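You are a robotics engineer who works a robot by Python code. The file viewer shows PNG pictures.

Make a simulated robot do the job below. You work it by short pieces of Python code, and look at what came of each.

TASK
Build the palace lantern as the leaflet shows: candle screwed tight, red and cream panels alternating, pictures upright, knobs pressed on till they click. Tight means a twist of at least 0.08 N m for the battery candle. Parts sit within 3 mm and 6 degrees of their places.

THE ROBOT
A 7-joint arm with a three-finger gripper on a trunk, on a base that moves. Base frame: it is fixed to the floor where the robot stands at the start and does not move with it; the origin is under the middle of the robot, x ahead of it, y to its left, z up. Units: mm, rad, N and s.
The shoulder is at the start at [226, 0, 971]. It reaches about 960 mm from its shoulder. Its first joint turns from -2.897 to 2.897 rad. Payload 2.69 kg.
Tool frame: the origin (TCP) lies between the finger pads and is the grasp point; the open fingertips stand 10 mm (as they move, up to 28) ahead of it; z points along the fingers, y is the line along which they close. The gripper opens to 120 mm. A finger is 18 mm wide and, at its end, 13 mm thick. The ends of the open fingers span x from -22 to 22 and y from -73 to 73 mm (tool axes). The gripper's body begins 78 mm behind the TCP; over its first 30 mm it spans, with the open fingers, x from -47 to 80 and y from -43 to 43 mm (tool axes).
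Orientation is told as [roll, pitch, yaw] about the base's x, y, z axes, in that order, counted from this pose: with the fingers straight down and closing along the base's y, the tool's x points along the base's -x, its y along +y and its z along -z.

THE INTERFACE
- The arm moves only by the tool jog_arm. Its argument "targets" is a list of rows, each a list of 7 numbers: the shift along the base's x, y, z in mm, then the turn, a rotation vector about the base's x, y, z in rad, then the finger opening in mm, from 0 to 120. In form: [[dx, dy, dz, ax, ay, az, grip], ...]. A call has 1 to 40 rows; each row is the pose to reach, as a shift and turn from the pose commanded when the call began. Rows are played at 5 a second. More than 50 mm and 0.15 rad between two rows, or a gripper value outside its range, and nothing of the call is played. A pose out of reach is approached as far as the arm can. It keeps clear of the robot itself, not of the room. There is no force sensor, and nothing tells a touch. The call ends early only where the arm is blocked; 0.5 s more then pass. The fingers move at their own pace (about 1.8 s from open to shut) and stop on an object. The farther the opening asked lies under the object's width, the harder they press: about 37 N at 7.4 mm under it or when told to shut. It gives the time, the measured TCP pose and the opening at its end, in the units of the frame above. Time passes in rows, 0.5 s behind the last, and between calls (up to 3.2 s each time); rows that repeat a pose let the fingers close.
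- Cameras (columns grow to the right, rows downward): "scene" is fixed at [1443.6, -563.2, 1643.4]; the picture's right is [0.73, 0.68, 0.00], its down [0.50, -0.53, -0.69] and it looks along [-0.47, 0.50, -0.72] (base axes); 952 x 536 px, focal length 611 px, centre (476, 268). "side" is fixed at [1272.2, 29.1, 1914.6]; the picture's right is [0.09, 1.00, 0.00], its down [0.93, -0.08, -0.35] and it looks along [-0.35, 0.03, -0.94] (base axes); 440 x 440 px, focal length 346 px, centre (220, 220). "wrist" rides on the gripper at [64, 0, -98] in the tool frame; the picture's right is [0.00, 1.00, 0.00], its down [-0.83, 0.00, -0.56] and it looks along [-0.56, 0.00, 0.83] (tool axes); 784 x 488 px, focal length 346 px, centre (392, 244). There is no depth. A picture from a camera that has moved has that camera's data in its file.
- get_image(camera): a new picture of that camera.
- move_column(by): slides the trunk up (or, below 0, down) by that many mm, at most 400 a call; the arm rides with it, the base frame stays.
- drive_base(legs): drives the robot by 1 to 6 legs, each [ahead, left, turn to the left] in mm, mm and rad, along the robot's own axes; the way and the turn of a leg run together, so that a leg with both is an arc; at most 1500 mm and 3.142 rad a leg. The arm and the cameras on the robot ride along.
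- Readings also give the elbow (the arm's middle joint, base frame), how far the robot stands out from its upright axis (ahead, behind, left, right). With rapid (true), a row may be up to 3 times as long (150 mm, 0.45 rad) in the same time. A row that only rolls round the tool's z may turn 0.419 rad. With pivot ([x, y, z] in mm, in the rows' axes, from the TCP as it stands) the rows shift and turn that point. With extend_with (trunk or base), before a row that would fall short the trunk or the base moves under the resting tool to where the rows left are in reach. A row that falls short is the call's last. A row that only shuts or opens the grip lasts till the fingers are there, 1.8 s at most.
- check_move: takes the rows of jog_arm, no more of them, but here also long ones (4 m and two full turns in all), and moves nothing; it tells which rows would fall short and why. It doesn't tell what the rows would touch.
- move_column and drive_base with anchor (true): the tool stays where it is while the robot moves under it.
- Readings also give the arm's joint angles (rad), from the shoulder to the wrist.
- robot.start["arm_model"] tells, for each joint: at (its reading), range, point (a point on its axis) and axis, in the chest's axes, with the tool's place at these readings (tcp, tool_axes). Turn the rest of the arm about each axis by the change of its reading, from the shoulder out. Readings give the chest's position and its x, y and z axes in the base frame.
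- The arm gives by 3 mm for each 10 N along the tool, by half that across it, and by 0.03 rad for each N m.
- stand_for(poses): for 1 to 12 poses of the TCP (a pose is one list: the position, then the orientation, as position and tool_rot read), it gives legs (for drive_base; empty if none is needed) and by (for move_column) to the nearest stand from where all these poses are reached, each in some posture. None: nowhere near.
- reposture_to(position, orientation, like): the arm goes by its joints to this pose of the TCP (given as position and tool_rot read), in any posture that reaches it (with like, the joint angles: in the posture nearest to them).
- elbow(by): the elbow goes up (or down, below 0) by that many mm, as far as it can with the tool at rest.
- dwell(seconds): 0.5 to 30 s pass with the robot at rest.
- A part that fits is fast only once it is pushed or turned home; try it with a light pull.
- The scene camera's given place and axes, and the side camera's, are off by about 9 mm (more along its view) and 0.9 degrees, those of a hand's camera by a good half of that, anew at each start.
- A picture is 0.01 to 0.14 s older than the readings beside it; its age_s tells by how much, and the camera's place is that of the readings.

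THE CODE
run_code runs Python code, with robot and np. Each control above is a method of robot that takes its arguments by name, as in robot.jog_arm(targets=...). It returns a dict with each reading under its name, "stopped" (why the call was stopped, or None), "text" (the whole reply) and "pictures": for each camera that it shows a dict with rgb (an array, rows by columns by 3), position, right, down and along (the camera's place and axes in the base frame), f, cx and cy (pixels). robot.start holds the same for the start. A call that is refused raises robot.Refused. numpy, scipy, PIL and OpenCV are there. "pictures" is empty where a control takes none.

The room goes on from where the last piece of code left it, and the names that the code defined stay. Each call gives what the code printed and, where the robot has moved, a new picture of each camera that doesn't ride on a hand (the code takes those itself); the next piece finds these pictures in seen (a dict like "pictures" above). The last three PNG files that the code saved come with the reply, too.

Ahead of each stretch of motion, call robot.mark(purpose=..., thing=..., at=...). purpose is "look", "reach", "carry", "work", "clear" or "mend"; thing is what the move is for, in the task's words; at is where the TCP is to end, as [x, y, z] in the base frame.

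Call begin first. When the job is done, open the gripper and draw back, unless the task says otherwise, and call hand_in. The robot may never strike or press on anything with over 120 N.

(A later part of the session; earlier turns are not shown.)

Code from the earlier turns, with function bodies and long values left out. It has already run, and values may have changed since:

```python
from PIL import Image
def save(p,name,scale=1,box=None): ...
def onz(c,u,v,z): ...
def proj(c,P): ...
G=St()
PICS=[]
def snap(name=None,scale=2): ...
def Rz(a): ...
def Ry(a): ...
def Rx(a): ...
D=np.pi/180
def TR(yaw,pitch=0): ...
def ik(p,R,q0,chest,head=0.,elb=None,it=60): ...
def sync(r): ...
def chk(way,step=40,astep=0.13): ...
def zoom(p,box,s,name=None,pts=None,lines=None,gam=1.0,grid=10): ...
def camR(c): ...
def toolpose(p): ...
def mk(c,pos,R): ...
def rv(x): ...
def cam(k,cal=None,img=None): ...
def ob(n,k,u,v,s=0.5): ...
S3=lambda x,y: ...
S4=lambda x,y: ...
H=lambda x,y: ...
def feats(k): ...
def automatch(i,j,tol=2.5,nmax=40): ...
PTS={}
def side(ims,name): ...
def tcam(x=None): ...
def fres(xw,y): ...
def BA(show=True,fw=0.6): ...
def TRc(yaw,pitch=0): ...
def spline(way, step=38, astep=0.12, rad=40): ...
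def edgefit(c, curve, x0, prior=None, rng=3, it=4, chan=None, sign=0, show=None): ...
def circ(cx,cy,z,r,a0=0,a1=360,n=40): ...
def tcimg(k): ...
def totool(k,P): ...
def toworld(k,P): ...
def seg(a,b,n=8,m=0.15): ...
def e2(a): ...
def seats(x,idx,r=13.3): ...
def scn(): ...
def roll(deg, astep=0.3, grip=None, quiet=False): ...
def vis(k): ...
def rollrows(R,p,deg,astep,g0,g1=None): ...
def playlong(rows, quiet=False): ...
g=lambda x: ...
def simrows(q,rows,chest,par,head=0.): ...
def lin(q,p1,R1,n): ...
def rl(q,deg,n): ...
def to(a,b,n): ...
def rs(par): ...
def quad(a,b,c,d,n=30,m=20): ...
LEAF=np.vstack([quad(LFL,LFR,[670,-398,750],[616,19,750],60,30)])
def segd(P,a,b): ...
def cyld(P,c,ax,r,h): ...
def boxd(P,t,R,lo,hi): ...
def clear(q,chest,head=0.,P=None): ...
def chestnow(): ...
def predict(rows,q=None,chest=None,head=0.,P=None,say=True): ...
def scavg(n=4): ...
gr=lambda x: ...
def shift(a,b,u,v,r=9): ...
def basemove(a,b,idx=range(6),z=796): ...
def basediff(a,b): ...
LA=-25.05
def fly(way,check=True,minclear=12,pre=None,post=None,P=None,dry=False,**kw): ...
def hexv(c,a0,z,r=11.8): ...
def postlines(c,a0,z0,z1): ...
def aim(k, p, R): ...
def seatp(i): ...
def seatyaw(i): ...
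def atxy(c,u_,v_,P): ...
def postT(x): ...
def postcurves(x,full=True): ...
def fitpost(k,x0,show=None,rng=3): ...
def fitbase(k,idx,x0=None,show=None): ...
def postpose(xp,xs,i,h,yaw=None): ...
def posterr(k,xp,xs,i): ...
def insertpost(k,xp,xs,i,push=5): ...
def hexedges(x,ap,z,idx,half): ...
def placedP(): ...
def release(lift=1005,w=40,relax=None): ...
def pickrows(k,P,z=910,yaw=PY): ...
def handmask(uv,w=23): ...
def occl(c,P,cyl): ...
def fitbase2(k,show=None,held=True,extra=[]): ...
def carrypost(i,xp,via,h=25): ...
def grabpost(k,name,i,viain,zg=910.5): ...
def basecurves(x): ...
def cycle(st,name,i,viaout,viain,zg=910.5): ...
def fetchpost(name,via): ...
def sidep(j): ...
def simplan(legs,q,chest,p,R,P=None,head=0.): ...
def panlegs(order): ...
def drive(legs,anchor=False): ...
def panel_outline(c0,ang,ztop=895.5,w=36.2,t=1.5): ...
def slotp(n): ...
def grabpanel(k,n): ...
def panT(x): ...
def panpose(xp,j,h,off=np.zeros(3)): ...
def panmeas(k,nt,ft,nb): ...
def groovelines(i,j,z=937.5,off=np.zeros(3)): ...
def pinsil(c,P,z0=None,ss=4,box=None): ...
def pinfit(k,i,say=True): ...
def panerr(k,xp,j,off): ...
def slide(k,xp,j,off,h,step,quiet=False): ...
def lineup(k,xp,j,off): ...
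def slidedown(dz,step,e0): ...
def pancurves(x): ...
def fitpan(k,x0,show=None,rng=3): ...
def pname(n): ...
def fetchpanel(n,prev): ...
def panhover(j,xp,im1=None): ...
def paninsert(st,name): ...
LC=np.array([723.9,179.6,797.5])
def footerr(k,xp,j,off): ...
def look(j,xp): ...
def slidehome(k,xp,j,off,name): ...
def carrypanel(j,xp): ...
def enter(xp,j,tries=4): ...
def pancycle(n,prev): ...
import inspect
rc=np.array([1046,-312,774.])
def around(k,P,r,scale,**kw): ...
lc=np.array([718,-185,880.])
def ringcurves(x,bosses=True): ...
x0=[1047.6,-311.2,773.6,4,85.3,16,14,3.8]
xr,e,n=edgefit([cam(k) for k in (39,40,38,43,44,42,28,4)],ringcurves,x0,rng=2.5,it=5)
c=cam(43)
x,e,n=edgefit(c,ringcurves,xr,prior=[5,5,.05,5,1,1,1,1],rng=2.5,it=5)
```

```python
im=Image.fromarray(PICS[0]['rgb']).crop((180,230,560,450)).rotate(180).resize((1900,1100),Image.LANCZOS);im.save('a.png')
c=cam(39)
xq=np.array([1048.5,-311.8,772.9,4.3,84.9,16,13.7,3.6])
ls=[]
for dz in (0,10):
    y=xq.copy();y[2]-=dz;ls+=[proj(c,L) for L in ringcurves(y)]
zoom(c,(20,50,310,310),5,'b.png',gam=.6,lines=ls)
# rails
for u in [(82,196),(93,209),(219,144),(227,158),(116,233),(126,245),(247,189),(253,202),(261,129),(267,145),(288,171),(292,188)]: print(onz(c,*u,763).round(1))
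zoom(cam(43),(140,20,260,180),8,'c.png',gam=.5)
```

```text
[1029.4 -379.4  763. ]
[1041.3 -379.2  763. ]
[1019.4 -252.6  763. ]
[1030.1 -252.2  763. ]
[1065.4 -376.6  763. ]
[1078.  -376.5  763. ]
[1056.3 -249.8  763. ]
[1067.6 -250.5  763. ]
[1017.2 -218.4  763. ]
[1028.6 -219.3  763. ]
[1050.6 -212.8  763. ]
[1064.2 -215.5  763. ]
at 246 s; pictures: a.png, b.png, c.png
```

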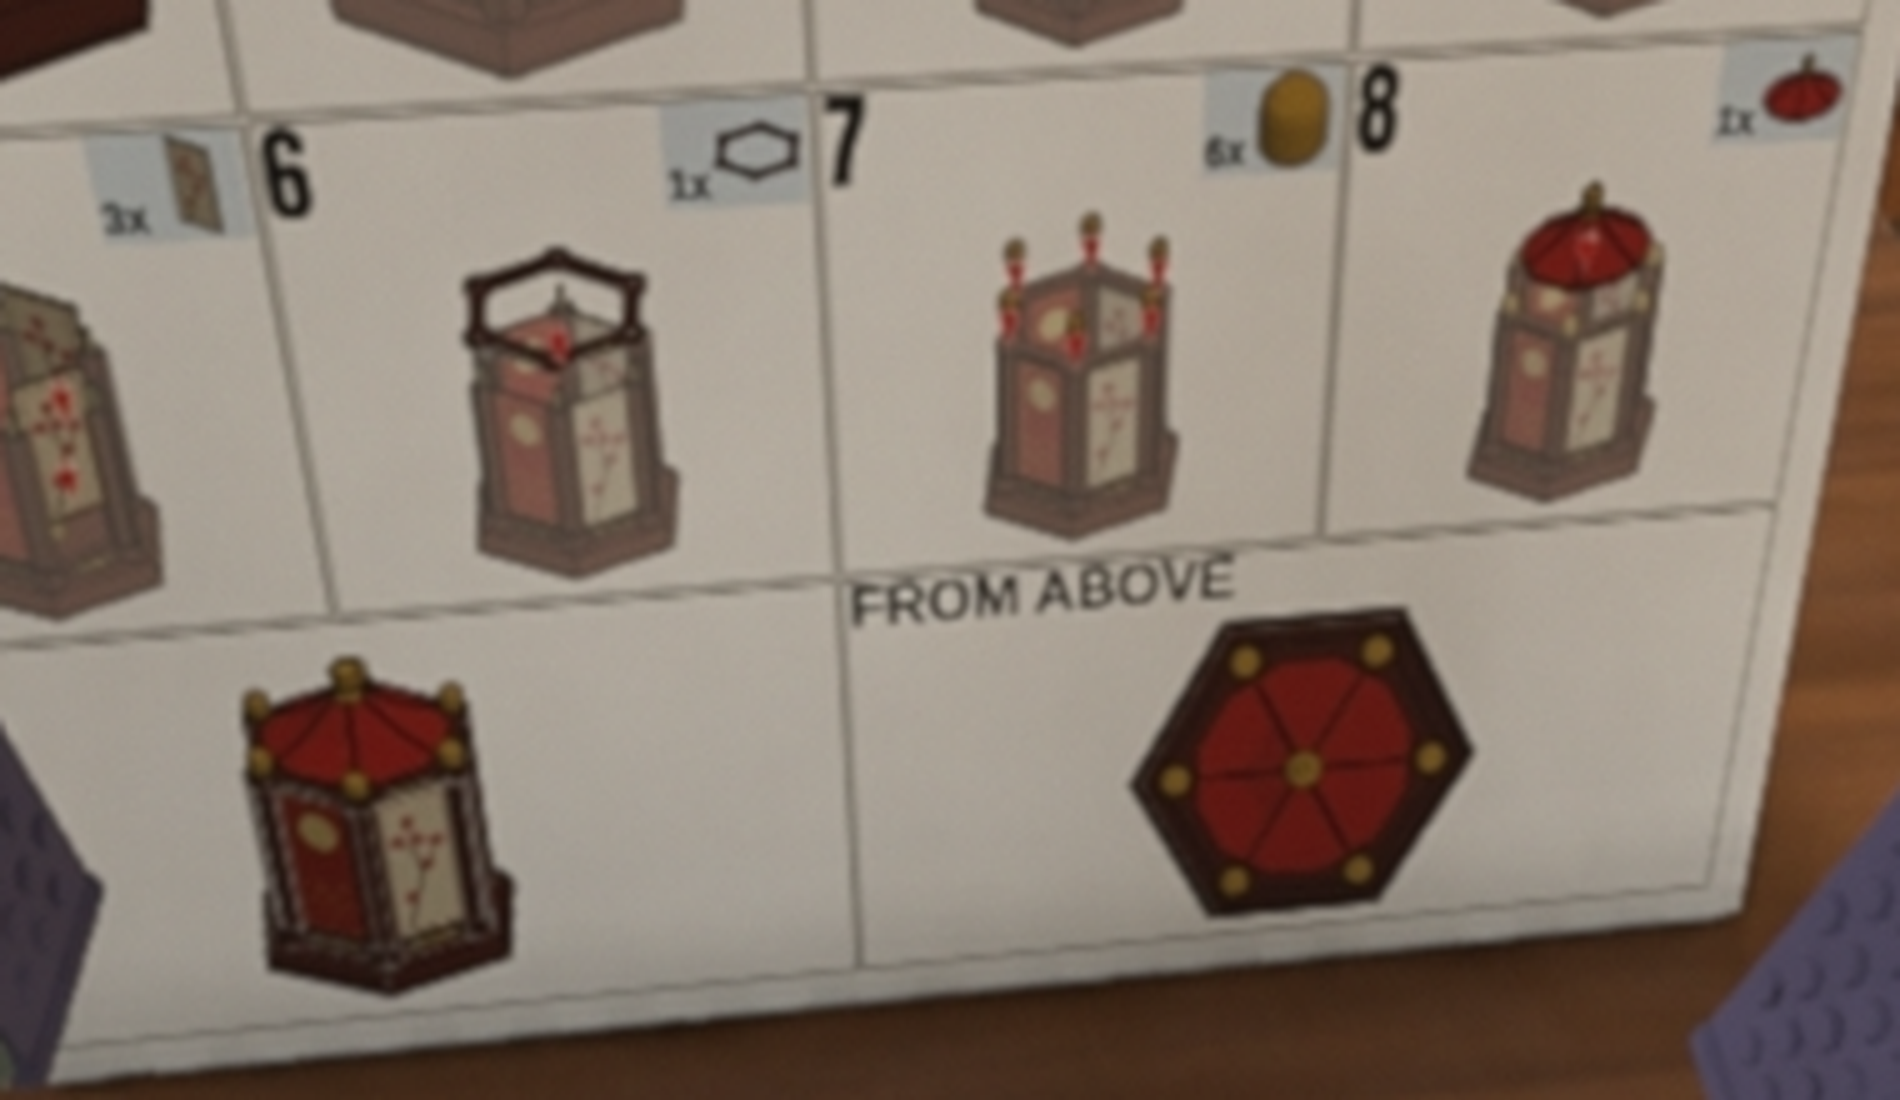

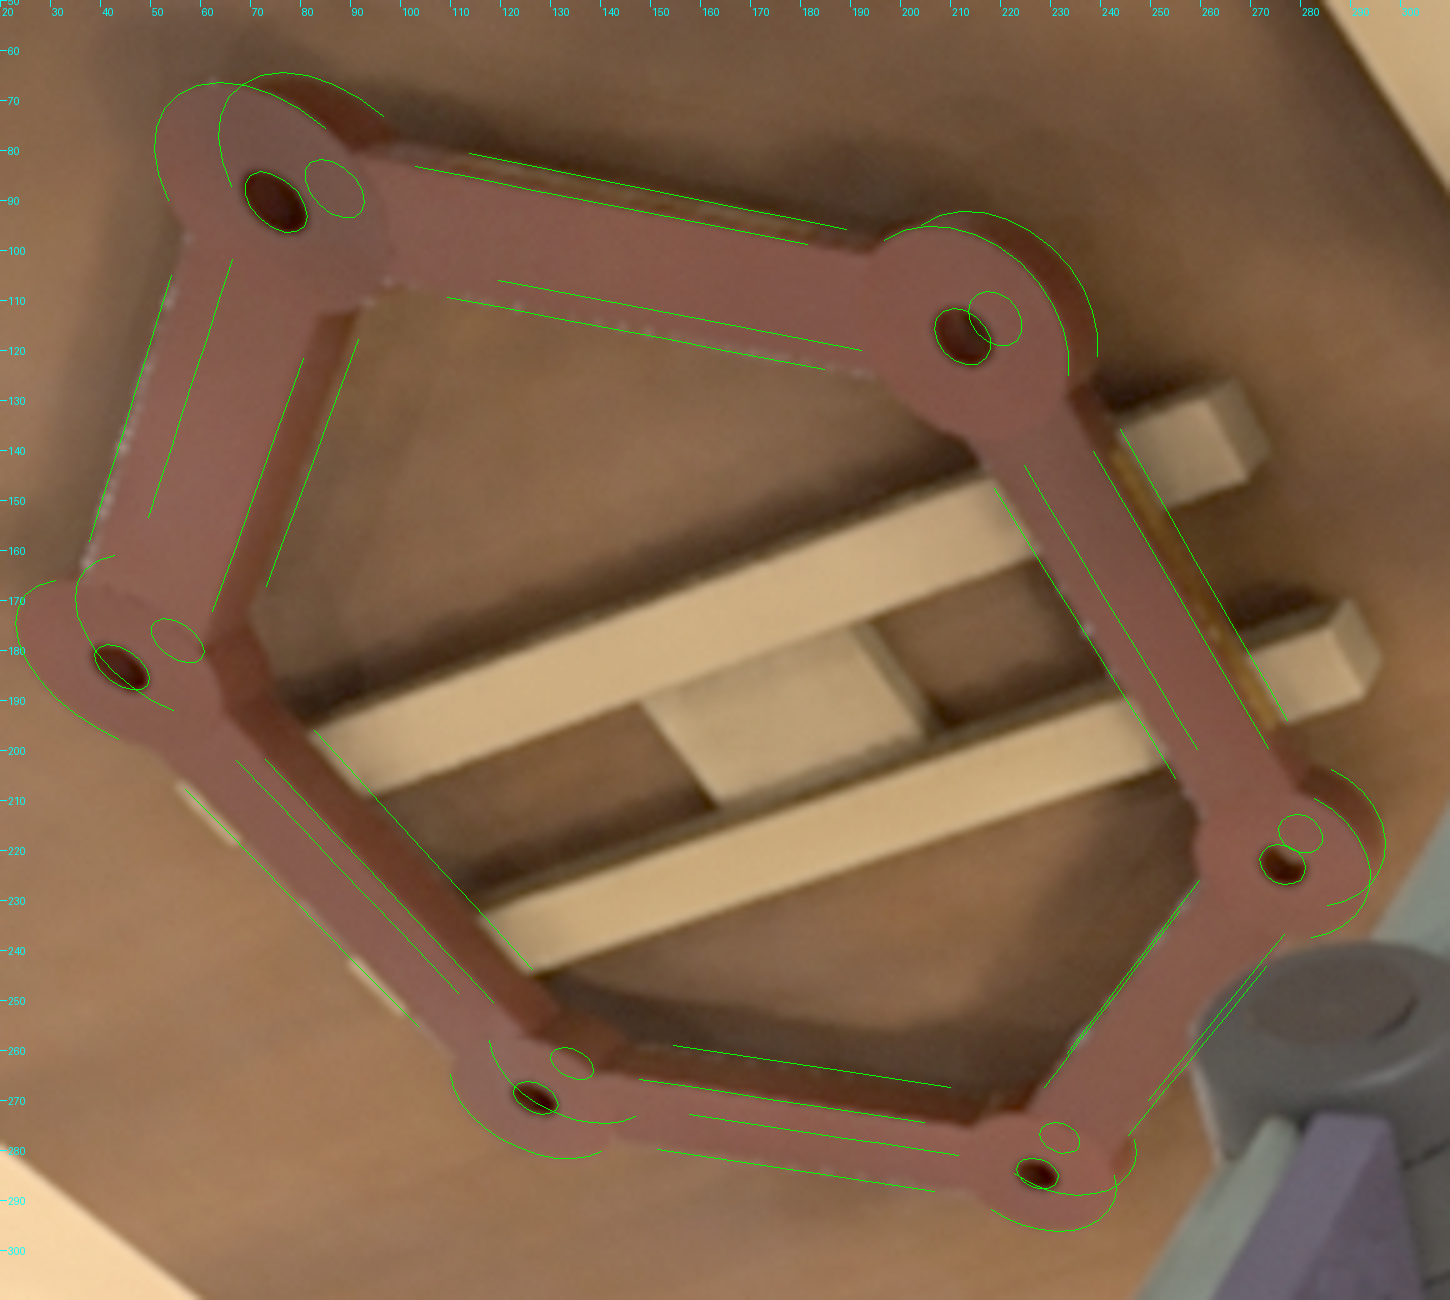

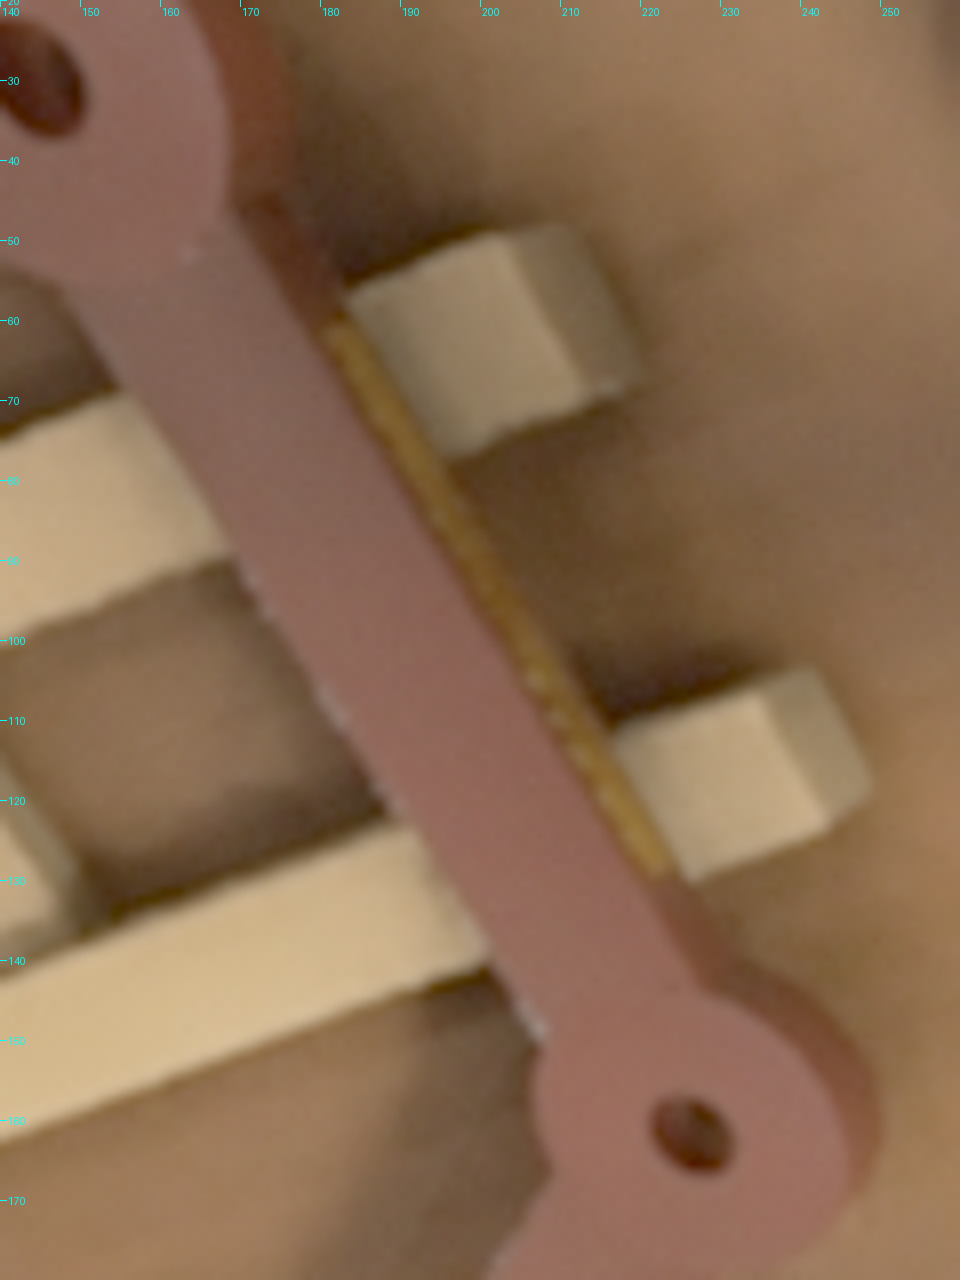

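```python
PL=np.vstack([placedP()]+[np.array([np.r_[LC[:2],z]+r*e2(a) for z,r in((975,95),(948,98),(900,98),(850,98),(800,110)) for a in range(0,360,10)])])
def mirror(q): return np.array([-q[0],q[1],-q[2],q[3],-q[4],q[5],-q[6]])
qR=np.array([0.9,1.86,-1.4,1.4,-1.3,1.7,-1.2])
def best(p,R,rob,sidev,elb=1130,head=0):
    ch=np.array([rob[0],rob[1],0])+Rz(head)@[125.5,-3,1030.]
    sh=ch+Rz(head)@[100,0,0];az=np.arctan2(p[1]-sh[1],p[0]-sh[0])-head
    q0=(qR if sidev>0 else mirror(qR)).copy();q0[0]=sidev*0.7-az
    q,e,pts=ik(p,R,q0,ch,head,elb=elb,it=80)
    c=clear(q,ch,head,PL);kk=min(c,key=c.get)
    return (round(c[kk]) if e<3 else None),kk,q,pts
def xmax(y): return np.interp(y,[-581,0,466],[645,563,505])-312
for nm,p,R in [('k5',[883,-245,781],TR(-83)),('ring',[982,-280,781],TR(-116)),('k6',[759,-536,781],TR(-83))]:
    print(nm)
    for y in range(-400,351,50):
        o=[]
        for sv in (1,-1):
            c,kk,q,pts=best(np.array(p,float),R,(xmax(y),y),sv)
            o.append('%s %s q2=%.2f q4=%.2f q6=%.2f elb=%s'%(c,kk,q[1],q[3],q[5],pts[3].round()) if c is not None else '-')
        print(y,round(xmax(y)),' | '.join(o))
```

```text
k5
-400 307 21 wrist q2=1.87 q4=2.22 q6=1.24 elb=[ 830. -584. 1130.] | -
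-350 300 16 fore q2=1.87 q4=2.25 q6=1.24 elb=[ 792. -576. 1130.] | -
-300 293 7 fore q2=1.87 q4=2.27 q6=1.24 elb=[ 751. -562. 1130.] | -
-250 286 -1 fore q2=1.87 q4=2.26 q6=1.24 elb=[ 707. -540. 1130.] | -
-200 279 -7 fore q2=1.87 q4=2.23 q6=1.24 elb=[ 666. -511. 1130.] | -
-150 272 -11 fore q2=1.87 q4=2.18 q6=1.24 elb=[ 628. -475. 1130.] | -
-100 265 -13 fore q2=1.87 q4=2.11 q6=1.23 elb=[ 596. -434. 1130.] | -
-50 258 -15 fore q2=1.88 q4=2.02 q6=1.23 elb=[ 571. -389. 1130.] | -
0 251 -16 fore q2=1.88 q4=1.91 q6=1.23 elb=[ 553. -342. 1130.] | -
50 245 -16 fore q2=1.88 q4=1.79 q6=1.23 elb=[ 543. -293. 1130.] | -
100 239 -16 fore q2=1.88 q4=1.65 q6=1.22 elb=[ 539. -242. 1130.] | -
150 232 -15 fore q2=1.89 q4=1.48 q6=1.21 elb=[ 544. -190. 1130.] | -
200 226 -13 fore q2=1.90 q4=1.29 q6=1.20 elb=[ 558. -134. 1130.] | -
250 220 -9 fore q2=1.92 q4=1.05 q6=1.19 elb=[ 587.  -70. 1130.] | -
300 214 -9 fore q2=1.85 q4=0.71 q6=1.25 elb=[ 625.   -5. 1101.] | -
350 207 - | -
ring
-400 307 81 fore q2=1.88 q4=1.94 q6=1.23 elb=[ 828. -587. 1130.] | 35 fore q2=1.88 q4=1.94 q6=1.23 elb=[ 693.  -94. 1130.]
-350 300 69 fore q2=1.88 q4=1.95 q6=1.23 elb=[ 798. -570. 1130.] | 43 fore q2=1.88 q4=1.95 q6=1.23 elb=[ 716.  -62. 1130.]
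-300 293 55 fore q2=1.88 q4=1.95 q6=1.23 elb=[ 766. -547. 1130.] | 43 elbow q2=1.88 q4=1.94 q6=1.23 elb=[ 741.  -35. 1130.]
-250 286 41 fore q2=1.88 q4=1.92 q6=1.23 elb=[ 735. -519. 1130.] | 40 elbow q2=1.88 q4=1.92 q6=1.23 elb=[ 764.  -14. 1130.]
-200 279 28 fore q2=1.88 q4=1.87 q6=1.23 elb=[ 707. -486. 1130.] | -
-150 272 21 fore q2=1.88 q4=1.81 q6=1.23 elb=[ 682. -448. 1130.] | -
-100 265 18 fore q2=1.88 q4=1.72 q6=1.22 elb=[ 662. -405. 1130.] | -
-50 258 17 fore q2=1.89 q4=1.62 q6=1.22 elb=[ 648. -359. 1130.] | -
0 251 17 fore q2=1.89 q4=1.49 q6=1.21 elb=[ 640. -310. 1130.] | -
50 245 18 fore q2=1.90 q4=1.34 q6=1.21 elb=[ 639. -257. 1130.] | -
100 239 22 fore q2=1.91 q4=1.16 q6=1.20 elb=[ 648. -198. 1130.] | -
150 232 33 fore q2=1.93 q4=0.92 q6=1.17 elb=[ 676. -124. 1130.] | -
200 226 13 fore q2=1.79 q4=0.56 q6=1.31 elb=[ 693.  -67. 1079.] | -
250 220 - | -
300 214 - | -
350 207 - | -
k6
-400 307 - | -
-350 300 60 hand q2=1.87 q4=2.49 q6=1.24 elb=[ 453. -693. 1130.] | 11 fore q2=1.87 q4=2.49 q6=1.24 elb=[ 839. -202. 1130.]
-300 293 60 hand q2=1.87 q4=2.37 q6=1.24 elb=[ 431. -639. 1130.] | 11 fore q2=1.87 q4=2.37 q6=1.24 elb=[ 852. -206. 1130.]
-250 286 60 hand q2=1.87 q4=2.24 q6=1.24 elb=[ 419. -588. 1130.] | 12 fore q2=1.87 q4=2.24 q6=1.24 elb=[ 856. -207. 1130.]
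-200 279 60 hand q2=1.87 q4=2.10 q6=1.23 elb=[ 415. -539. 1130.] | 12 fore q2=1.87 q4=2.10 q6=1.23 elb=[ 852. -205. 1130.]
-150 272 60 hand q2=1.88 q4=1.95 q6=1.23 elb=[ 418. -491. 1130.] | 13 fore q2=1.88 q4=1.94 q6=1.23 elb=[ 842. -203. 1130.]
-100 265 60 hand q2=1.88 q4=1.77 q6=1.22 elb=[ 428. -445. 1130.] | 15 fore q2=1.88 q4=1.77 q6=1.22 elb=[ 825. -199. 1130.]
-50 258 60 hand q2=1.89 q4=1.58 q6=1.22 elb=[ 444. -398. 1130.] | 19 fore q2=1.89 q4=1.58 q6=1.22 elb=[ 801. -195. 1130.]
0 251 60 hand q2=1.90 q4=1.36 q6=1.21 elb=[ 470. -351. 1130.] | 28 fore q2=1.90 q4=1.36 q6=1.21 elb=[ 768. -193. 1130.]
50 245 60 hand q2=1.91 q4=1.10 q6=1.19 elb=[ 511. -298. 1130.] | 33 fore q2=1.85 q4=1.10 q6=1.25 elb=[ 733. -187. 1112.]
100 239 60 hand q2=1.86 q4=0.73 q6=1.24 elb=[ 567. -242. 1105.] | -
150 232 - | -
200 226 - | -
250 220 - | -
300 214 - | -
350 207 - | -
at 246 s; pictures: none, as the robot has not moved
```

```python
c=cam(0);print('leg feet',onz(c,565/2,228/2,0).round(),onz(c,1218/2,143/2,0).round())
c=cam('sc');c2=cam('sd')
for u in [(167,192),(285,150),(160,197),(178,192)]: print('low table foot',onz(c,*u,0).round())
for z in (350,420):
    print([onz(c,*u,z).round().tolist() for u in [(73,138),(60,30),(262,98)]])
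print('robot posts',[onz(c2,*u,250).round().tolist() for u in [(222,140),(264,133),(283,133)]])
save(PICS[1],'a.png',2);save(robot.start['pictures']['scene'],'b.png',2);save(robot.start['pictures']['side'],'c.png',2)
```

```text
leg feet [ 672. -524.    0.] [554. 412.   0.]
low table foot [-849.   -9.    0.]
low table foot [-740.  499.    0.]
low table foot [-840.  -44.    0.]
low table foot [-816.   23.    0.]
[[-889.0, -212.0, 350.0], [-1789.0, 99.0, 350.0], [-627.0, 408.0, 350.0]]
[[-763.0, -231.0, 420.0], [-1613.0, 63.0, 420.0], [-514.0, 355.0, 420.0]]
robot posts [[186.0, 125.0, 250.0], [160.0, 365.0, 250.0], [169.0, 471.0, 250.0]]
at 246 s; pictures: a.png, b.png, c.png
```

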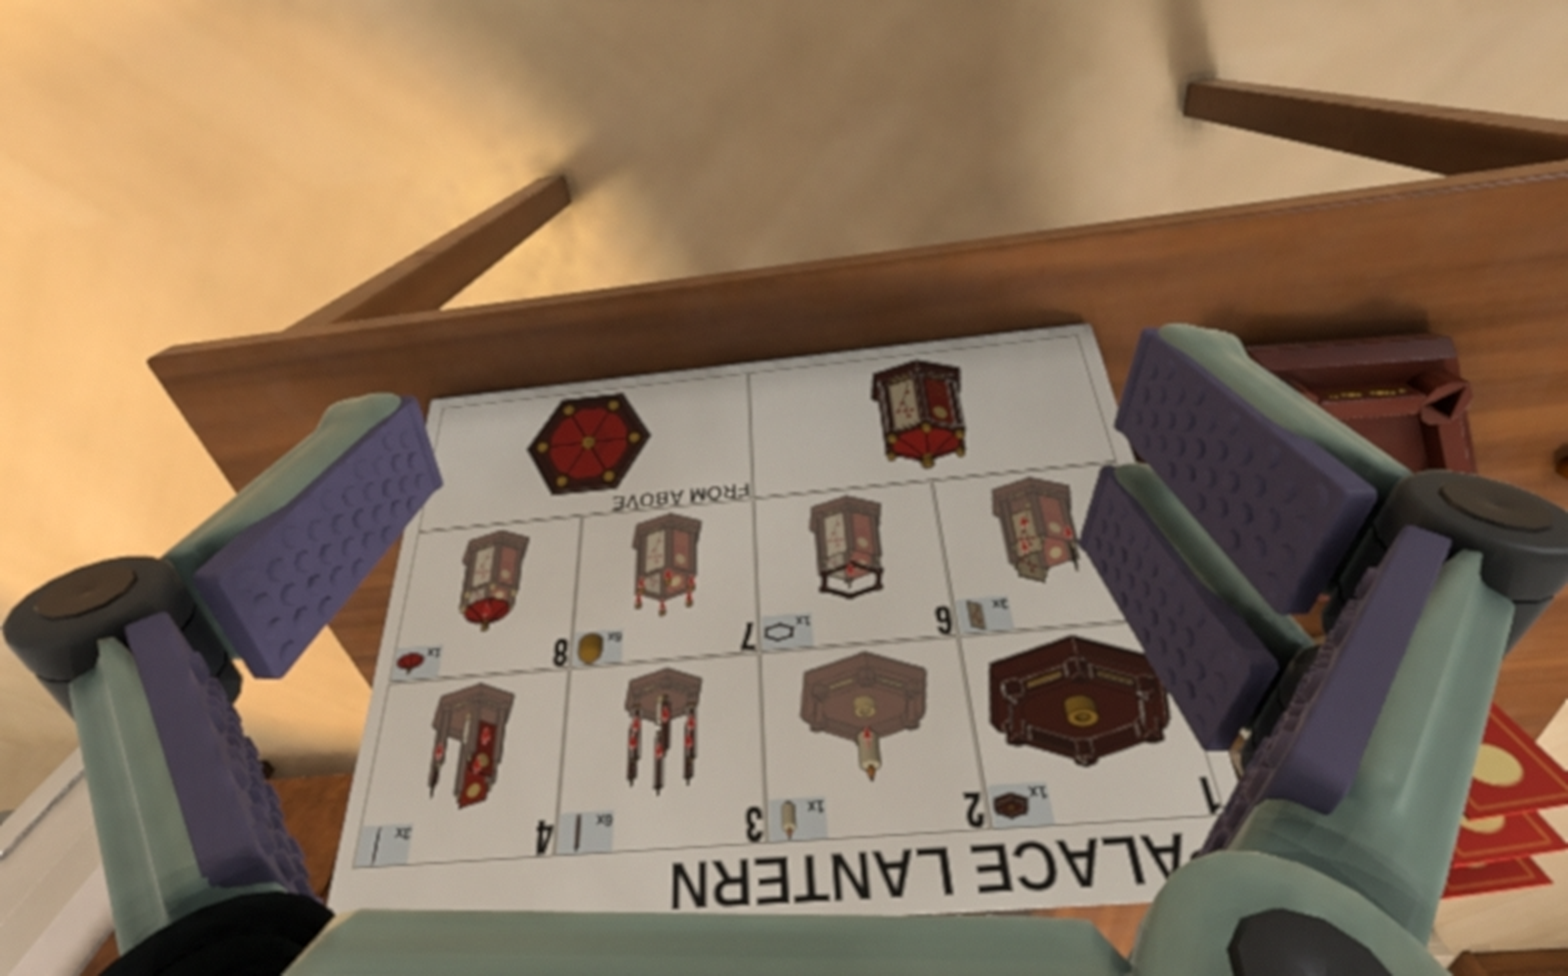

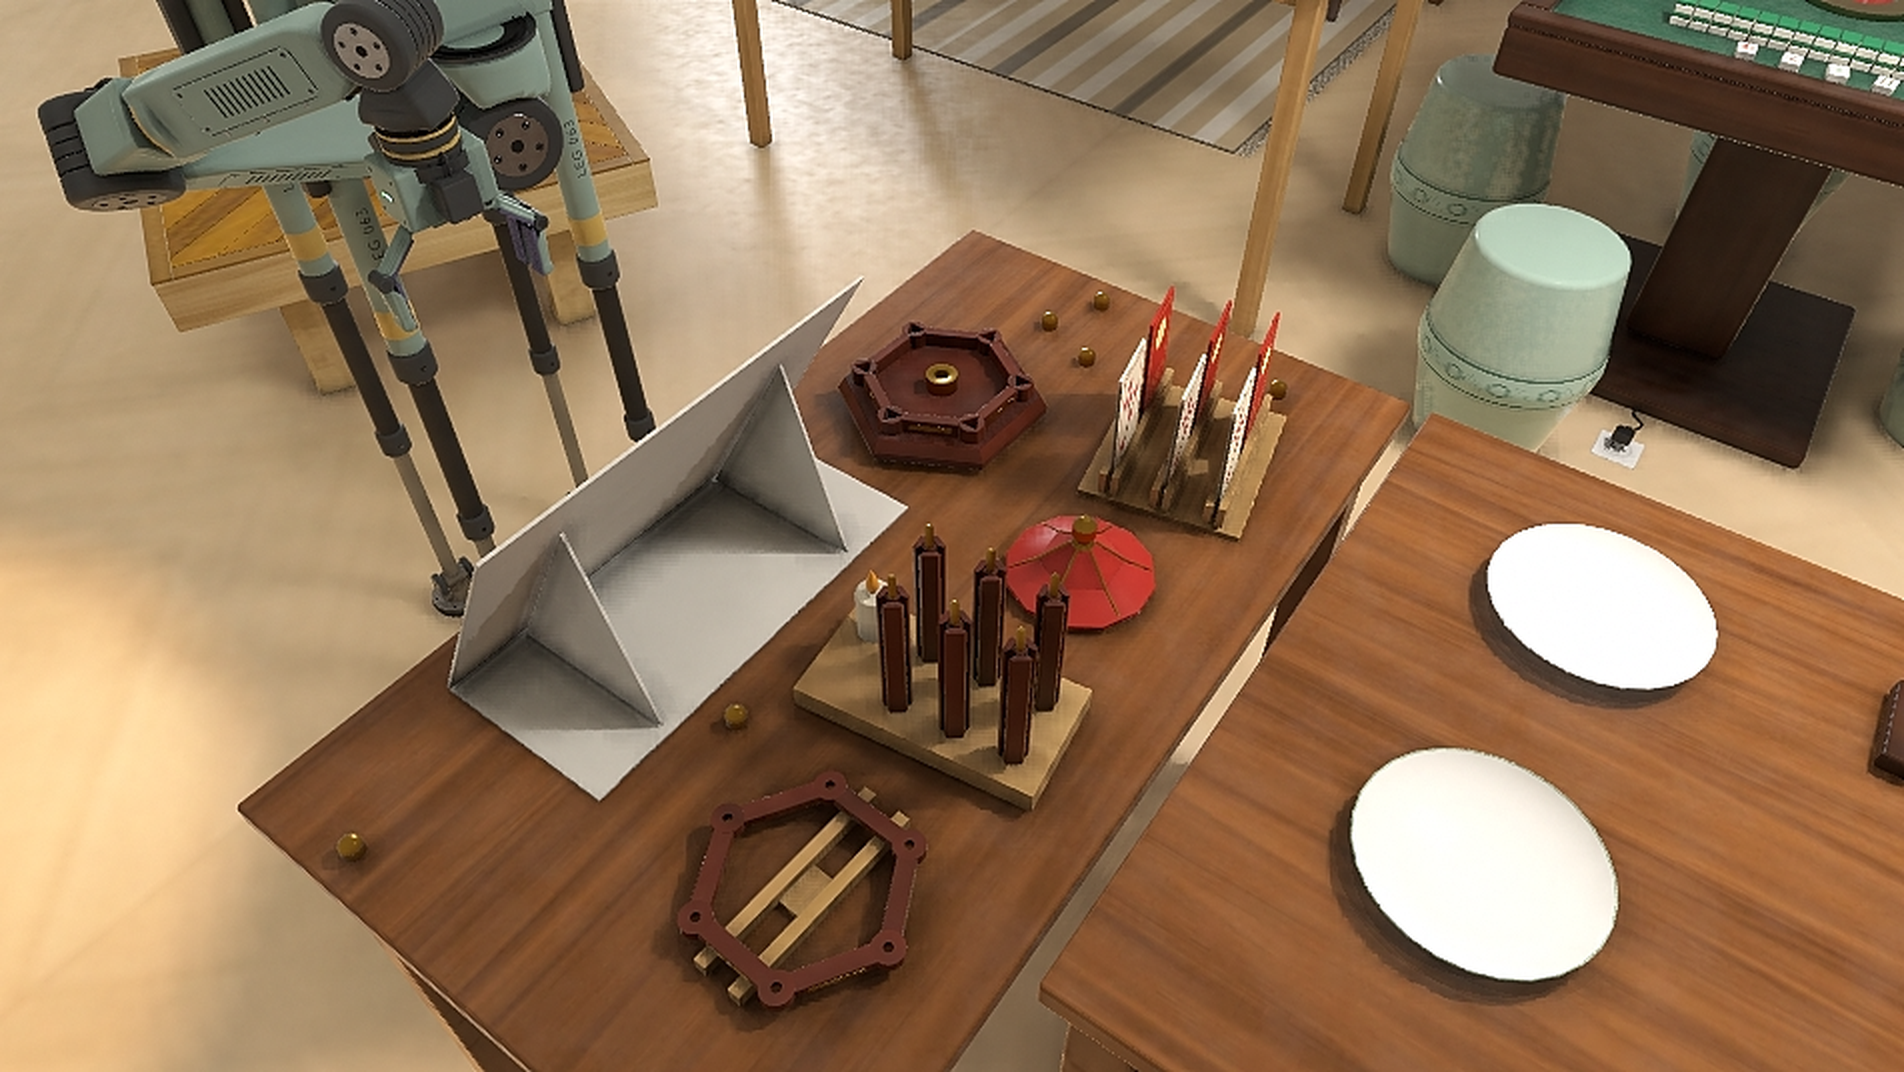

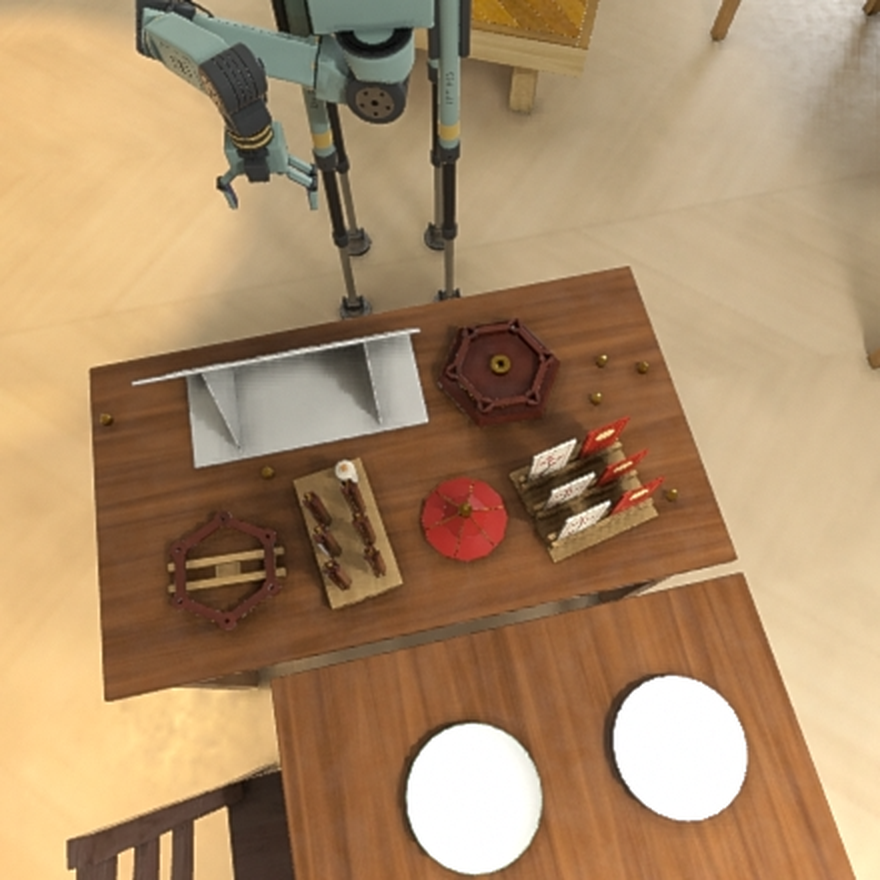

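```python
RC=np.array([1048.3,-311.7,772.9]);RA=4.25;RAP=85*np.cos(30*D)
def barp(n): return np.r_[(RC+RAP*e2(n))[:2],781]
def chestat(x,y,h=0): return np.array([x,y,0])+Rz(h)@[125.4,-2.8,1030.5]
# posture after lifting off the last panel
sv=(G.p,G.R,G.grip)
rows=spline([(np.r_[G.p[:2],1075],None,22)]);Q,m,mg=predict(rows,P=LEAF);qlift=Q[-1];pl,Rl=rows[-1][:2];ch0,_=chestnow()
for st in [(295,-340),(300,-380),(305,-420),(310,-460)]:
    ch=chestat(*st);p=pl-ch0+ch
    print('stand',st,p.round())
    for n,yaw in [(214.25,-55.75),(154.25,-115.75),(214.25,124.25),(154.25,64.25)]:
        for j in (4,5):
            b=barp(n);y2=yaw+(LA+30+60*j-n);s=np.r_[sidep(j)[:2],955]
            legs=[('pre',[(b+[0,0,120],TR(yaw),40)]),('grasp',[(b,None,30)]),('carry',[(b+[0,0,60],None,None),(np.r_[b[:2]+[0,150],980],TR(yaw*.75+y2*.25),None),([900,60,1070],TR(yaw*.3+y2*.7),None),(s+[0,0,110],TR(y2),None),(s,None,None)])]
            r,q=simplan(legs,qlift,ch,p,Rl,LEAF)
            print('  ',n,yaw,j,r,q.round(2))
```

```text
clear {'upper': 217, 'elbow': 183, 'fore': 119, 'wrist': 111, 'hand': 97} limit margins [1.63, 0.17, 1.26, 0.6, 1.58, 0.15, 2.04] end q [1.22, 2.0, -1.16, 1.75, -1.06, 1.85, -0.96] elbow [ 517.  -10. 1192.]
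stand (295, -340) [ 944. -438. 1075.]
   214.25 -55.75 4 ['pre:h89/0.17(j6)', 'grasp:f76/0.39(j2)', 'carry:h28/0.15(j2)'] [-0.3  1.9 -1.4  1.8 -1.3  1.7 -0.6]
   214.25 -55.75 5 ['pre:h89/0.17(j6)', 'grasp:f76/0.39(j2)', 'carry:h30/0.15(j6)'] [-0.2  1.9 -1.4  1.6 -1.3  1.7 -1.9]
   154.25 -115.75 4 ['pre:h86/0.17(j2)', 'grasp:f58/0.33(j2)', 'carry:h27/0.15(j6)'] [-0.3  1.9 -1.4  1.8 -1.3  1.7 -0.6]
   154.25 -115.75 5 ['pre:h86/0.17(j2)', 'grasp:f58/0.33(j2)', 'carry:h30/0.14(j6)'] [-0.2  1.9 -1.4  1.6 -1.3  1.7 -1.9]
   214.25 124.25 4 ['pre:h91/0.16(j2)', 'grasp:f77/0.30(j2)', 'carry:h26/0.15(j2)'] [-0.3  1.9 -1.4  1.8 -1.3  1.7  2.5]
   214.25 124.25 5 ['pre:h91/0.16(j2)', 'grasp:f77/0.30(j2)', 'carry:h30/0.15(j6)'] [-0.2  1.9 -1.4  1.6 -1.3  1.7  1.3]
   154.25 64.25 4 ['pre:h67/-0.16(j7)', 'grasp:f54/-0.16(j7)', 'carry:e4/-0.83(j7)'] [-0.3  1.7 -1.3  1.8 -1.4  1.9 -3.7]
   154.25 64.25 5 ['pre:h67/-0.16(j7)', 'grasp:f54/-0.16(j7)', 'carry:e-1/-1.97(j7)'] [-0.3  1.6 -1.2  1.6 -1.5  1.9 -5. ]
stand (300, -380) [ 949. -478. 1075.]
   214.25 -55.75 4 ['pre:h97/0.17(j6)', 'grasp:f86/0.39(j2)', 'carry:h28/0.15(j2)'] [-0.4  1.9 -1.4  1.6 -1.3  1.7 -0.7]
   214.25 -55.75 5 ['pre:h97/0.17(j6)', 'grasp:f86/0.39(j2)', 'carry:h30/0.14(j6)'] [-0.3  1.9 -1.5  1.5 -1.3  1.7 -1.9]
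   154.25 -115.75 4 ['pre:h97/0.17(j2)', 'grasp:f70/0.33(j2)', 'carry:h27/0.14(j6)'] [-0.4  1.9 -1.4  1.6 -1.3  1.7 -0.7]
   154.25 -115.75 5 ['pre:h97/0.17(j2)', 'grasp:f70/0.33(j2)', 'carry:h30/0.14(j6)'] [-0.3  1.9 -1.5  1.5 -1.3  1.7 -1.9]
   214.25 124.25 4 ['pre:h98/0.16(j2)', 'grasp:f87/0.30(j2)', 'carry:h26/0.15(j2)'] [-0.4  1.9 -1.4  1.6 -1.3  1.7  2.5]
   214.25 124.25 5 ['pre:h98/0.16(j2)', 'grasp:f87/0.30(j2)', 'carry:h30/0.14(j6)'] [-0.3  1.9 -1.5  1.5 -1.3  1.7  1.2]
   154.25 64.25 4 ['pre:h67/-0.08(j7)', 'grasp:f67/-0.08(j7)', 'carry:e7/-0.85(j7)'] [-0.4  1.7 -1.3  1.6 -1.4  1.8 -3.8]
   154.25 64.25 5 ['pre:h67/-0.08(j7)', 'grasp:f67/-0.08(j7)', 'carry:e-2/-2.02(j7)'] [-0.4  1.7 -1.3  1.5 -1.5  1.9 -5. ]
stand (305, -420) [ 954. -518. 1075.]
   214.25 -55.75 4 ['pre:h98/0.17(j6)', 'grasp:f95/0.38(j2)', 'carry:h28/0.14(j6)'] [-0.5  1.9 -1.5  1.5 -1.3  1.7 -0.7]
   214.25 -55.75 5 ['pre:h98/0.17(j6)', 'grasp:f95/0.38(j2)', 'carry:h30/0.13(j6)'] [-0.5  1.9 -1.5  1.3 -1.3  1.7 -1.9]
   154.25 -115.75 4 ['pre:h98/0.17(j2)', 'grasp:f80/0.33(j2)', 'carry:h27/0.13(j6)'] [-0.5  1.9 -1.5  1.5 -1.3  1.7 -0.7]
   154.25 -115.75 5 ['pre:h98/0.17(j2)', 'grasp:f80/0.33(j2)', 'carry:h30/0.13(j6)'] [-0.5  1.9 -1.5  1.3 -1.3  1.7 -1.9]
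   214.25 124.25 4 ['pre:h99/0.16(j2)', 'grasp:f95/0.30(j2)', 'carry:h26/0.14(j6)'] [-0.5  1.9 -1.5  1.5 -1.3  1.7  2.5]
   214.25 124.25 5 ['pre:h99/0.16(j2)', 'grasp:f95/0.30(j2)', 'carry:h30/0.13(j6)'] [-0.5  1.9 -1.5  1.3 -1.3  1.7  1.2]
   154.25 64.25 4 ['pre:h67/-0.01(j7)', 'grasp:f78/-0.01(j7)', 'carry:e11/-0.89(j7)'] [-0.5  1.7 -1.3  1.5 -1.4  1.8 -3.8]
   154.25 64.25 5 ['pre:h67/-0.01(j7)', 'grasp:f78/-0.01(j7)', 'carry:e3/-2.09(j7)'] [-0.5  1.7 -1.3  1.3 -1.5  1.9 -5. ]
stand (310, -460) [ 959. -558. 1075.]
   214.25 -55.75 4 ['pre:h99/0.17(j6)', 'grasp:f102/0.37(j2)', 'carry:h28/0.13(j6)'] [-0.6  1.9 -1.5  1.3 -1.3  1.7 -0.8]
   214.25 -55.75 5 ['pre:h99/0.17(j6)', 'grasp:f102/0.37(j2)', 'carry:h30/0.12(j6)'] [-0.6  1.9 -1.6  1.1 -1.3  1.7 -2. ]
   154.25 -115.75 4 ['pre:h99/0.17(j2)', 'grasp:f89/0.33(j2)', 'carry:h27/0.12(j6)'] [-0.6  1.9 -1.5  1.3 -1.3  1.7 -0.8]
   154.25 -115.75 5 ['pre:h99/0.17(j2)', 'grasp:f89/0.33(j2)', 'carry:h30/0.12(j6)'] [-0.6  1.9 -1.6  1.1 -1.3  1.7 -2. ]
   214.25 124.25 4 ['pre:h99/0.16(j2)', 'grasp:f102/0.30(j2)', 'carry:h26/0.13(j6)'] [-0.6  1.9 -1.5  1.3 -1.3  1.7  2.4]
   214.25 124.25 5 ['pre:h99/0.16(j2)', 'grasp:f102/0.30(j2)', 'carry:h30/0.12(j6)'] [-0.6  1.9 -1.6  1.1 -1.3  1.7  1.1]
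   154.25 64.25 4 ['pre:h67/0.05(j7)', 'grasp:f87/0.06(j7)', 'carry:e17/-0.96(j7)'] [-0.7  1.8 -1.4  1.3 -1.4  1.8 -3.9]
   154.25 64.25 5 ['pre:h67/0.05(j7)', 'grasp:f87/0.06(j7)', 'carry:e11/-2.18(j7)'] [-0.6  1.7 -1.4  1.1 -1.5  1.8 -5.1]
at 246 s; pictures: none, as the robot has not moved
```

```python
k5=np.array([883.1,-245.4,780]);k6=np.array([759.3,-535.6,780])
def pinp(i,z=979): return np.r_[seatp(i)[:2],z]
for st in [(300,-400,0),(305,-440,0),(310,-480,0),(315,-520,0),(280,-440,0),(280,-480,0)]:
    ch=chestat(*st);s=np.r_[sidep(4)[:2],1000]
    q0,e,_=ik(s,TR(-25),[-0.5,1.9,-1.5,1.5,-1.3,1.7,-0.7],ch,0,elb=1160)
    print('stand',st,round(e,1))
    for y5 in (-83,-173,-128):
      for y6,yp in ((-150,-60),):
        legs=[('to5',[([730,90,1065],None,None),([890,-40,1065],TR(y5*.5-12),None),([910,-220,980],TR(y5),None),(k5+[12,0,90],None,None)]),('k5',[(k5,None,None)]),
          ('pin0',[(k5+[12,0,90],None,None),([910,-150,980],None,None),([860,80,1040],TR(yp),None),(pinp(0,1020),None,None),(pinp(0),None,None)]),
          ('to6',[(pinp(0,1075),None,None),([850,-200,1075],TR(yp*.5+y6*.5),None),([840,-500,1050],TR(y6),None),(k6+[10,0,100],None,None)]),('k6',[(k6,None,None)]),
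          ('pin5',[(k6+[10,0,100],None,None),([840,-500,1050],None,None),([850,-200,1075],TR(yp*.5+y6*.5),None),(pinp(5,1075),TR(yp),None),(pinp(5),None,None)])]
        r,q=simplan(legs,q0,ch,s,TR(-25),LEAF);print('  ',y5,y6,r)
```

```text
stand (300, -400, 0) 0.0
   -83 -150 ['to5:h23/0.15(j6)', 'k5:f11/0.37(j4)', 'pin0:f14/0.19(j6)', 'to6:h15/0.05(j4)', 'k6:h89/-0.01(j4)', 'pin5:h15/-0.01(j4)']
   -173 -150 ['to5:h24/0.16(j2)', 'k5:f12/0.37(j4)', 'pin0:f15/0.18(j6)', 'to6:h15/0.05(j4)', 'k6:h89/-0.01(j4)', 'pin5:h15/-0.01(j4)']
   -128 -150 ['to5:h24/0.16(j6)', 'k5:f11/0.37(j4)', 'pin0:f15/0.18(j6)', 'to6:h15/0.05(j4)', 'k6:h89/-0.01(j4)', 'pin5:h15/-0.01(j4)']
stand (305, -440, 0) 0.0
   -83 -150 ['to5:h23/0.15(j6)', 'k5:f21/0.41(j4)', 'pin0:f23/0.18(j6)', 'to6:h15/-0.01(j4)', 'k6:h89/-0.07(j4)', 'pin5:h15/-0.07(j4)']
   -173 -150 ['to5:h24/0.15(j2)', 'k5:f21/0.42(j4)', 'pin0:f24/0.18(j6)', 'to6:h15/-0.01(j4)', 'k6:h89/-0.07(j4)', 'pin5:h15/-0.07(j4)']
   -128 -150 ['to5:h24/0.16(j2)', 'k5:f21/0.42(j4)', 'pin0:f24/0.18(j6)', 'to6:h15/-0.01(j4)', 'k6:h89/-0.07(j4)', 'pin5:h15/-0.07(j4)']
stand (310, -480, 0) 0.0
   -83 -150 ['to5:h23/0.15(j2)', 'k5:w27/0.43(j2)', 'pin0:w28/0.16(j6)', 'to6:h15/-0.05(j4)', 'k6:h89/-0.12(j4)', 'pin5:h15/-0.12(j4)']
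   -173 -150 ['to5:h24/0.15(j2)', 'k5:w27/0.42(j2)', 'pin0:w28/0.16(j6)', 'to6:h15/-0.05(j4)', 'k6:h89/-0.12(j4)', 'pin5:h15/-0.12(j4)']
   -128 -150 ['to5:h24/0.15(j2)', 'k5:h25/0.42(j2)', 'pin0:h27/0.16(j6)', 'to6:h15/-0.05(j4)', 'k6:h89/-0.12(j4)', 'pin5:h15/-0.12(j4)']
stand (315, -520, 0) 0.0
   -83 -150 ['to5:h23/0.13(j2)', 'k5:w29/0.42(j2)', 'pin0:h-2/-0.59(j6)', 'to6:h15/-0.08(j4)', 'k6:h89/-0.15(j4)', 'pin5:h15/-0.15(j4)']
   -173 -150 ['to5:h24/0.13(j2)', 'k5:w29/0.41(j2)', 'pin0:h28/-0.29(j4)', 'to6:h7/-2.29(j4)', 'k6:e57/-2.36(j4)', 'pin5:h15/-2.36(j4)']
   -128 -150 ['to5:h24/0.13(j2)', 'k5:h25/0.41(j2)', 'pin0:h26/-0.28(j4)', 'to6:h15/-2.29(j4)', 'k6:e57/-2.36(j4)', 'pin5:h15/-2.36(j4)']
stand (280, -440, 0) 0.0
   -83 -150 ['to5:h23/0.15(j6)', 'k5:f12/0.43(j2)', 'pin0:f15/0.17(j6)', 'to6:h15/0.06(j4)', 'k6:h89/-0.00(j4)', 'pin5:h15/-0.00(j4)']
   -173 -150 ['to5:h24/0.15(j2)', 'k5:f13/0.42(j2)', 'pin0:f16/0.17(j6)', 'to6:h15/0.06(j4)', 'k6:h89/-0.00(j4)', 'pin5:h15/-0.00(j4)']
   -128 -150 ['to5:h24/0.15(j2)', 'k5:f13/0.42(j2)', 'pin0:f16/0.17(j6)', 'to6:h15/0.06(j4)', 'k6:h89/-0.00(j4)', 'pin5:h15/-0.00(j4)']
stand (280, -480, 0) 0.0
   -83 -150 ['to5:h23/0.15(j2)', 'k5:f18/0.42(j2)', 'pin0:f21/0.15(j6)', 'to6:h-19/-2.18(j4)', 'k6:e28/-2.25(j4)', 'pin5:h15/-2.25(j4)']
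   -173 -150 ['to5:h24/0.14(j2)', 'k5:f18/0.41(j2)', 'pin0:f22/0.15(j6)', 'to6:h15/-2.18(j4)', 'k6:e28/-2.25(j4)', 'pin5:h15/-2.25(j4)']
   -128 -150 ['to5:h24/0.14(j2)', 'k5:f18/0.42(j2)', 'pin0:f21/0.14(j6)', 'to6:h-19/-2.18(j4)', 'k6:e28/-2.25(j4)', 'pin5:h15/-2.25(j4)']
at 246 s; pictures: none, as the robot has not moved
```

```python
def ringT(x,s=1):
    # ring frame in the tool frame: origin = middle of the held bar's top face, y toward the centre when s=1, z down
    R=rv(np.array(x[3:6])*D);return np.array(x[:3],float),R
def ringloc(s=1,parts=False):
    C=np.array([0,s*RAP,0]);V=[C+85*e2(60*i) for i in range(6)];L=[]
    for i in range(6):
        n=e2(60*i+30)
        for t in (1,-1): L.append(seg(V[i]+t*8*n,V[(i+1)%6]+t*8*n,10,.18))
        L.append(circ(*V[i],3.6,n=16));L.append(circ(*V[i],13.7,60*i-75,60*i+75,n=14))
    return L,np.array(V)
tc=tcimg(39);ims=[]
for s in (1,-1):
    L,V=ringloc(s);L=[l+[0,0,7] for l in L]
    ims.append(zoom(tc,(0,0,784,488),1.2,lines=[proj(tc,l) for l in L],grid=0))
side(ims,'a.png')
```

```text
at 246 s; pictures: a.png
```

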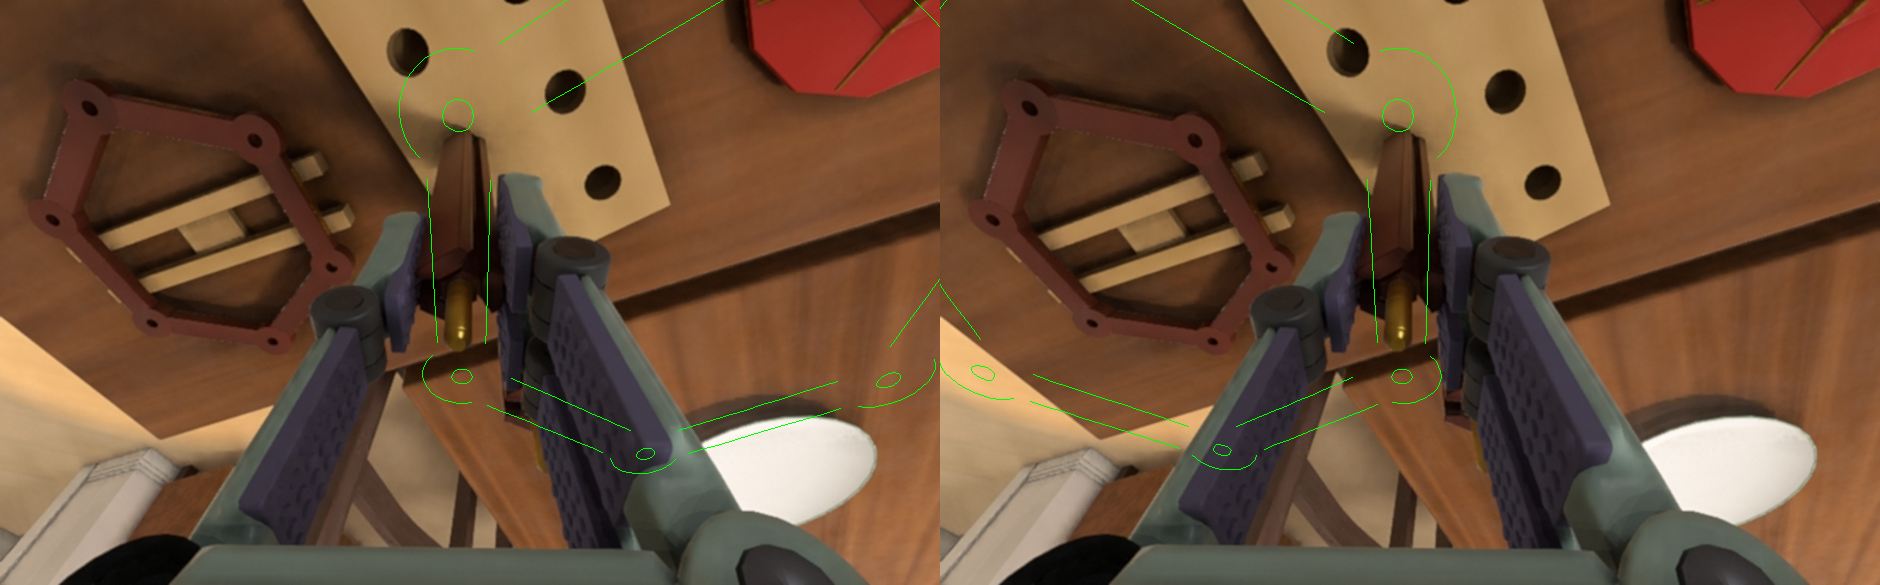

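```python
pre,p1=release(w=22)
robot.mark(purpose='clear',thing='cream panel',at=[float(p1[0]+10),float(p1[1]),1080])
r=fly([(np.r_[p1[:2],1000],None,None,20),(np.r_[p1[:2]+[20,10],1080],TR(-75),34)],pre=pre,step=32,minclear=8,P=LEAF)
snap('a.png')
print(G.last['robot x, y, heading'],G.last['elbow'])
```

```text
clear {'upper': 215, 'elbow': 182, 'fore': 114, 'wrist': 108, 'hand': 96} limit margins [1.62, 0.16, 1.24, 0.59, 1.57, 0.14, 1.86] end q [1.14, 2.01, -1.19, 1.68, -1.08, 1.87, -1.14] elbow [ 538.    2. 1195.]
t 248.0 pos [817.6, 195.5, 1081.4] rot [0.002, 0.002, -1.312] w 33.9 meas-cmd [-1.1  0.1  1.4] [0.002 -0.001 -0.003] q [1.11, 1.936, -1.127, 1.674, -1.133, 1.936, -1.1] elb [551.2, -2.8, 1174.5] stop None
pic 90
[149.3, 282.9, 0.002] [551.2, -2.8, 1174.5]
at 248 s; pictures: scene, side, a.png
```

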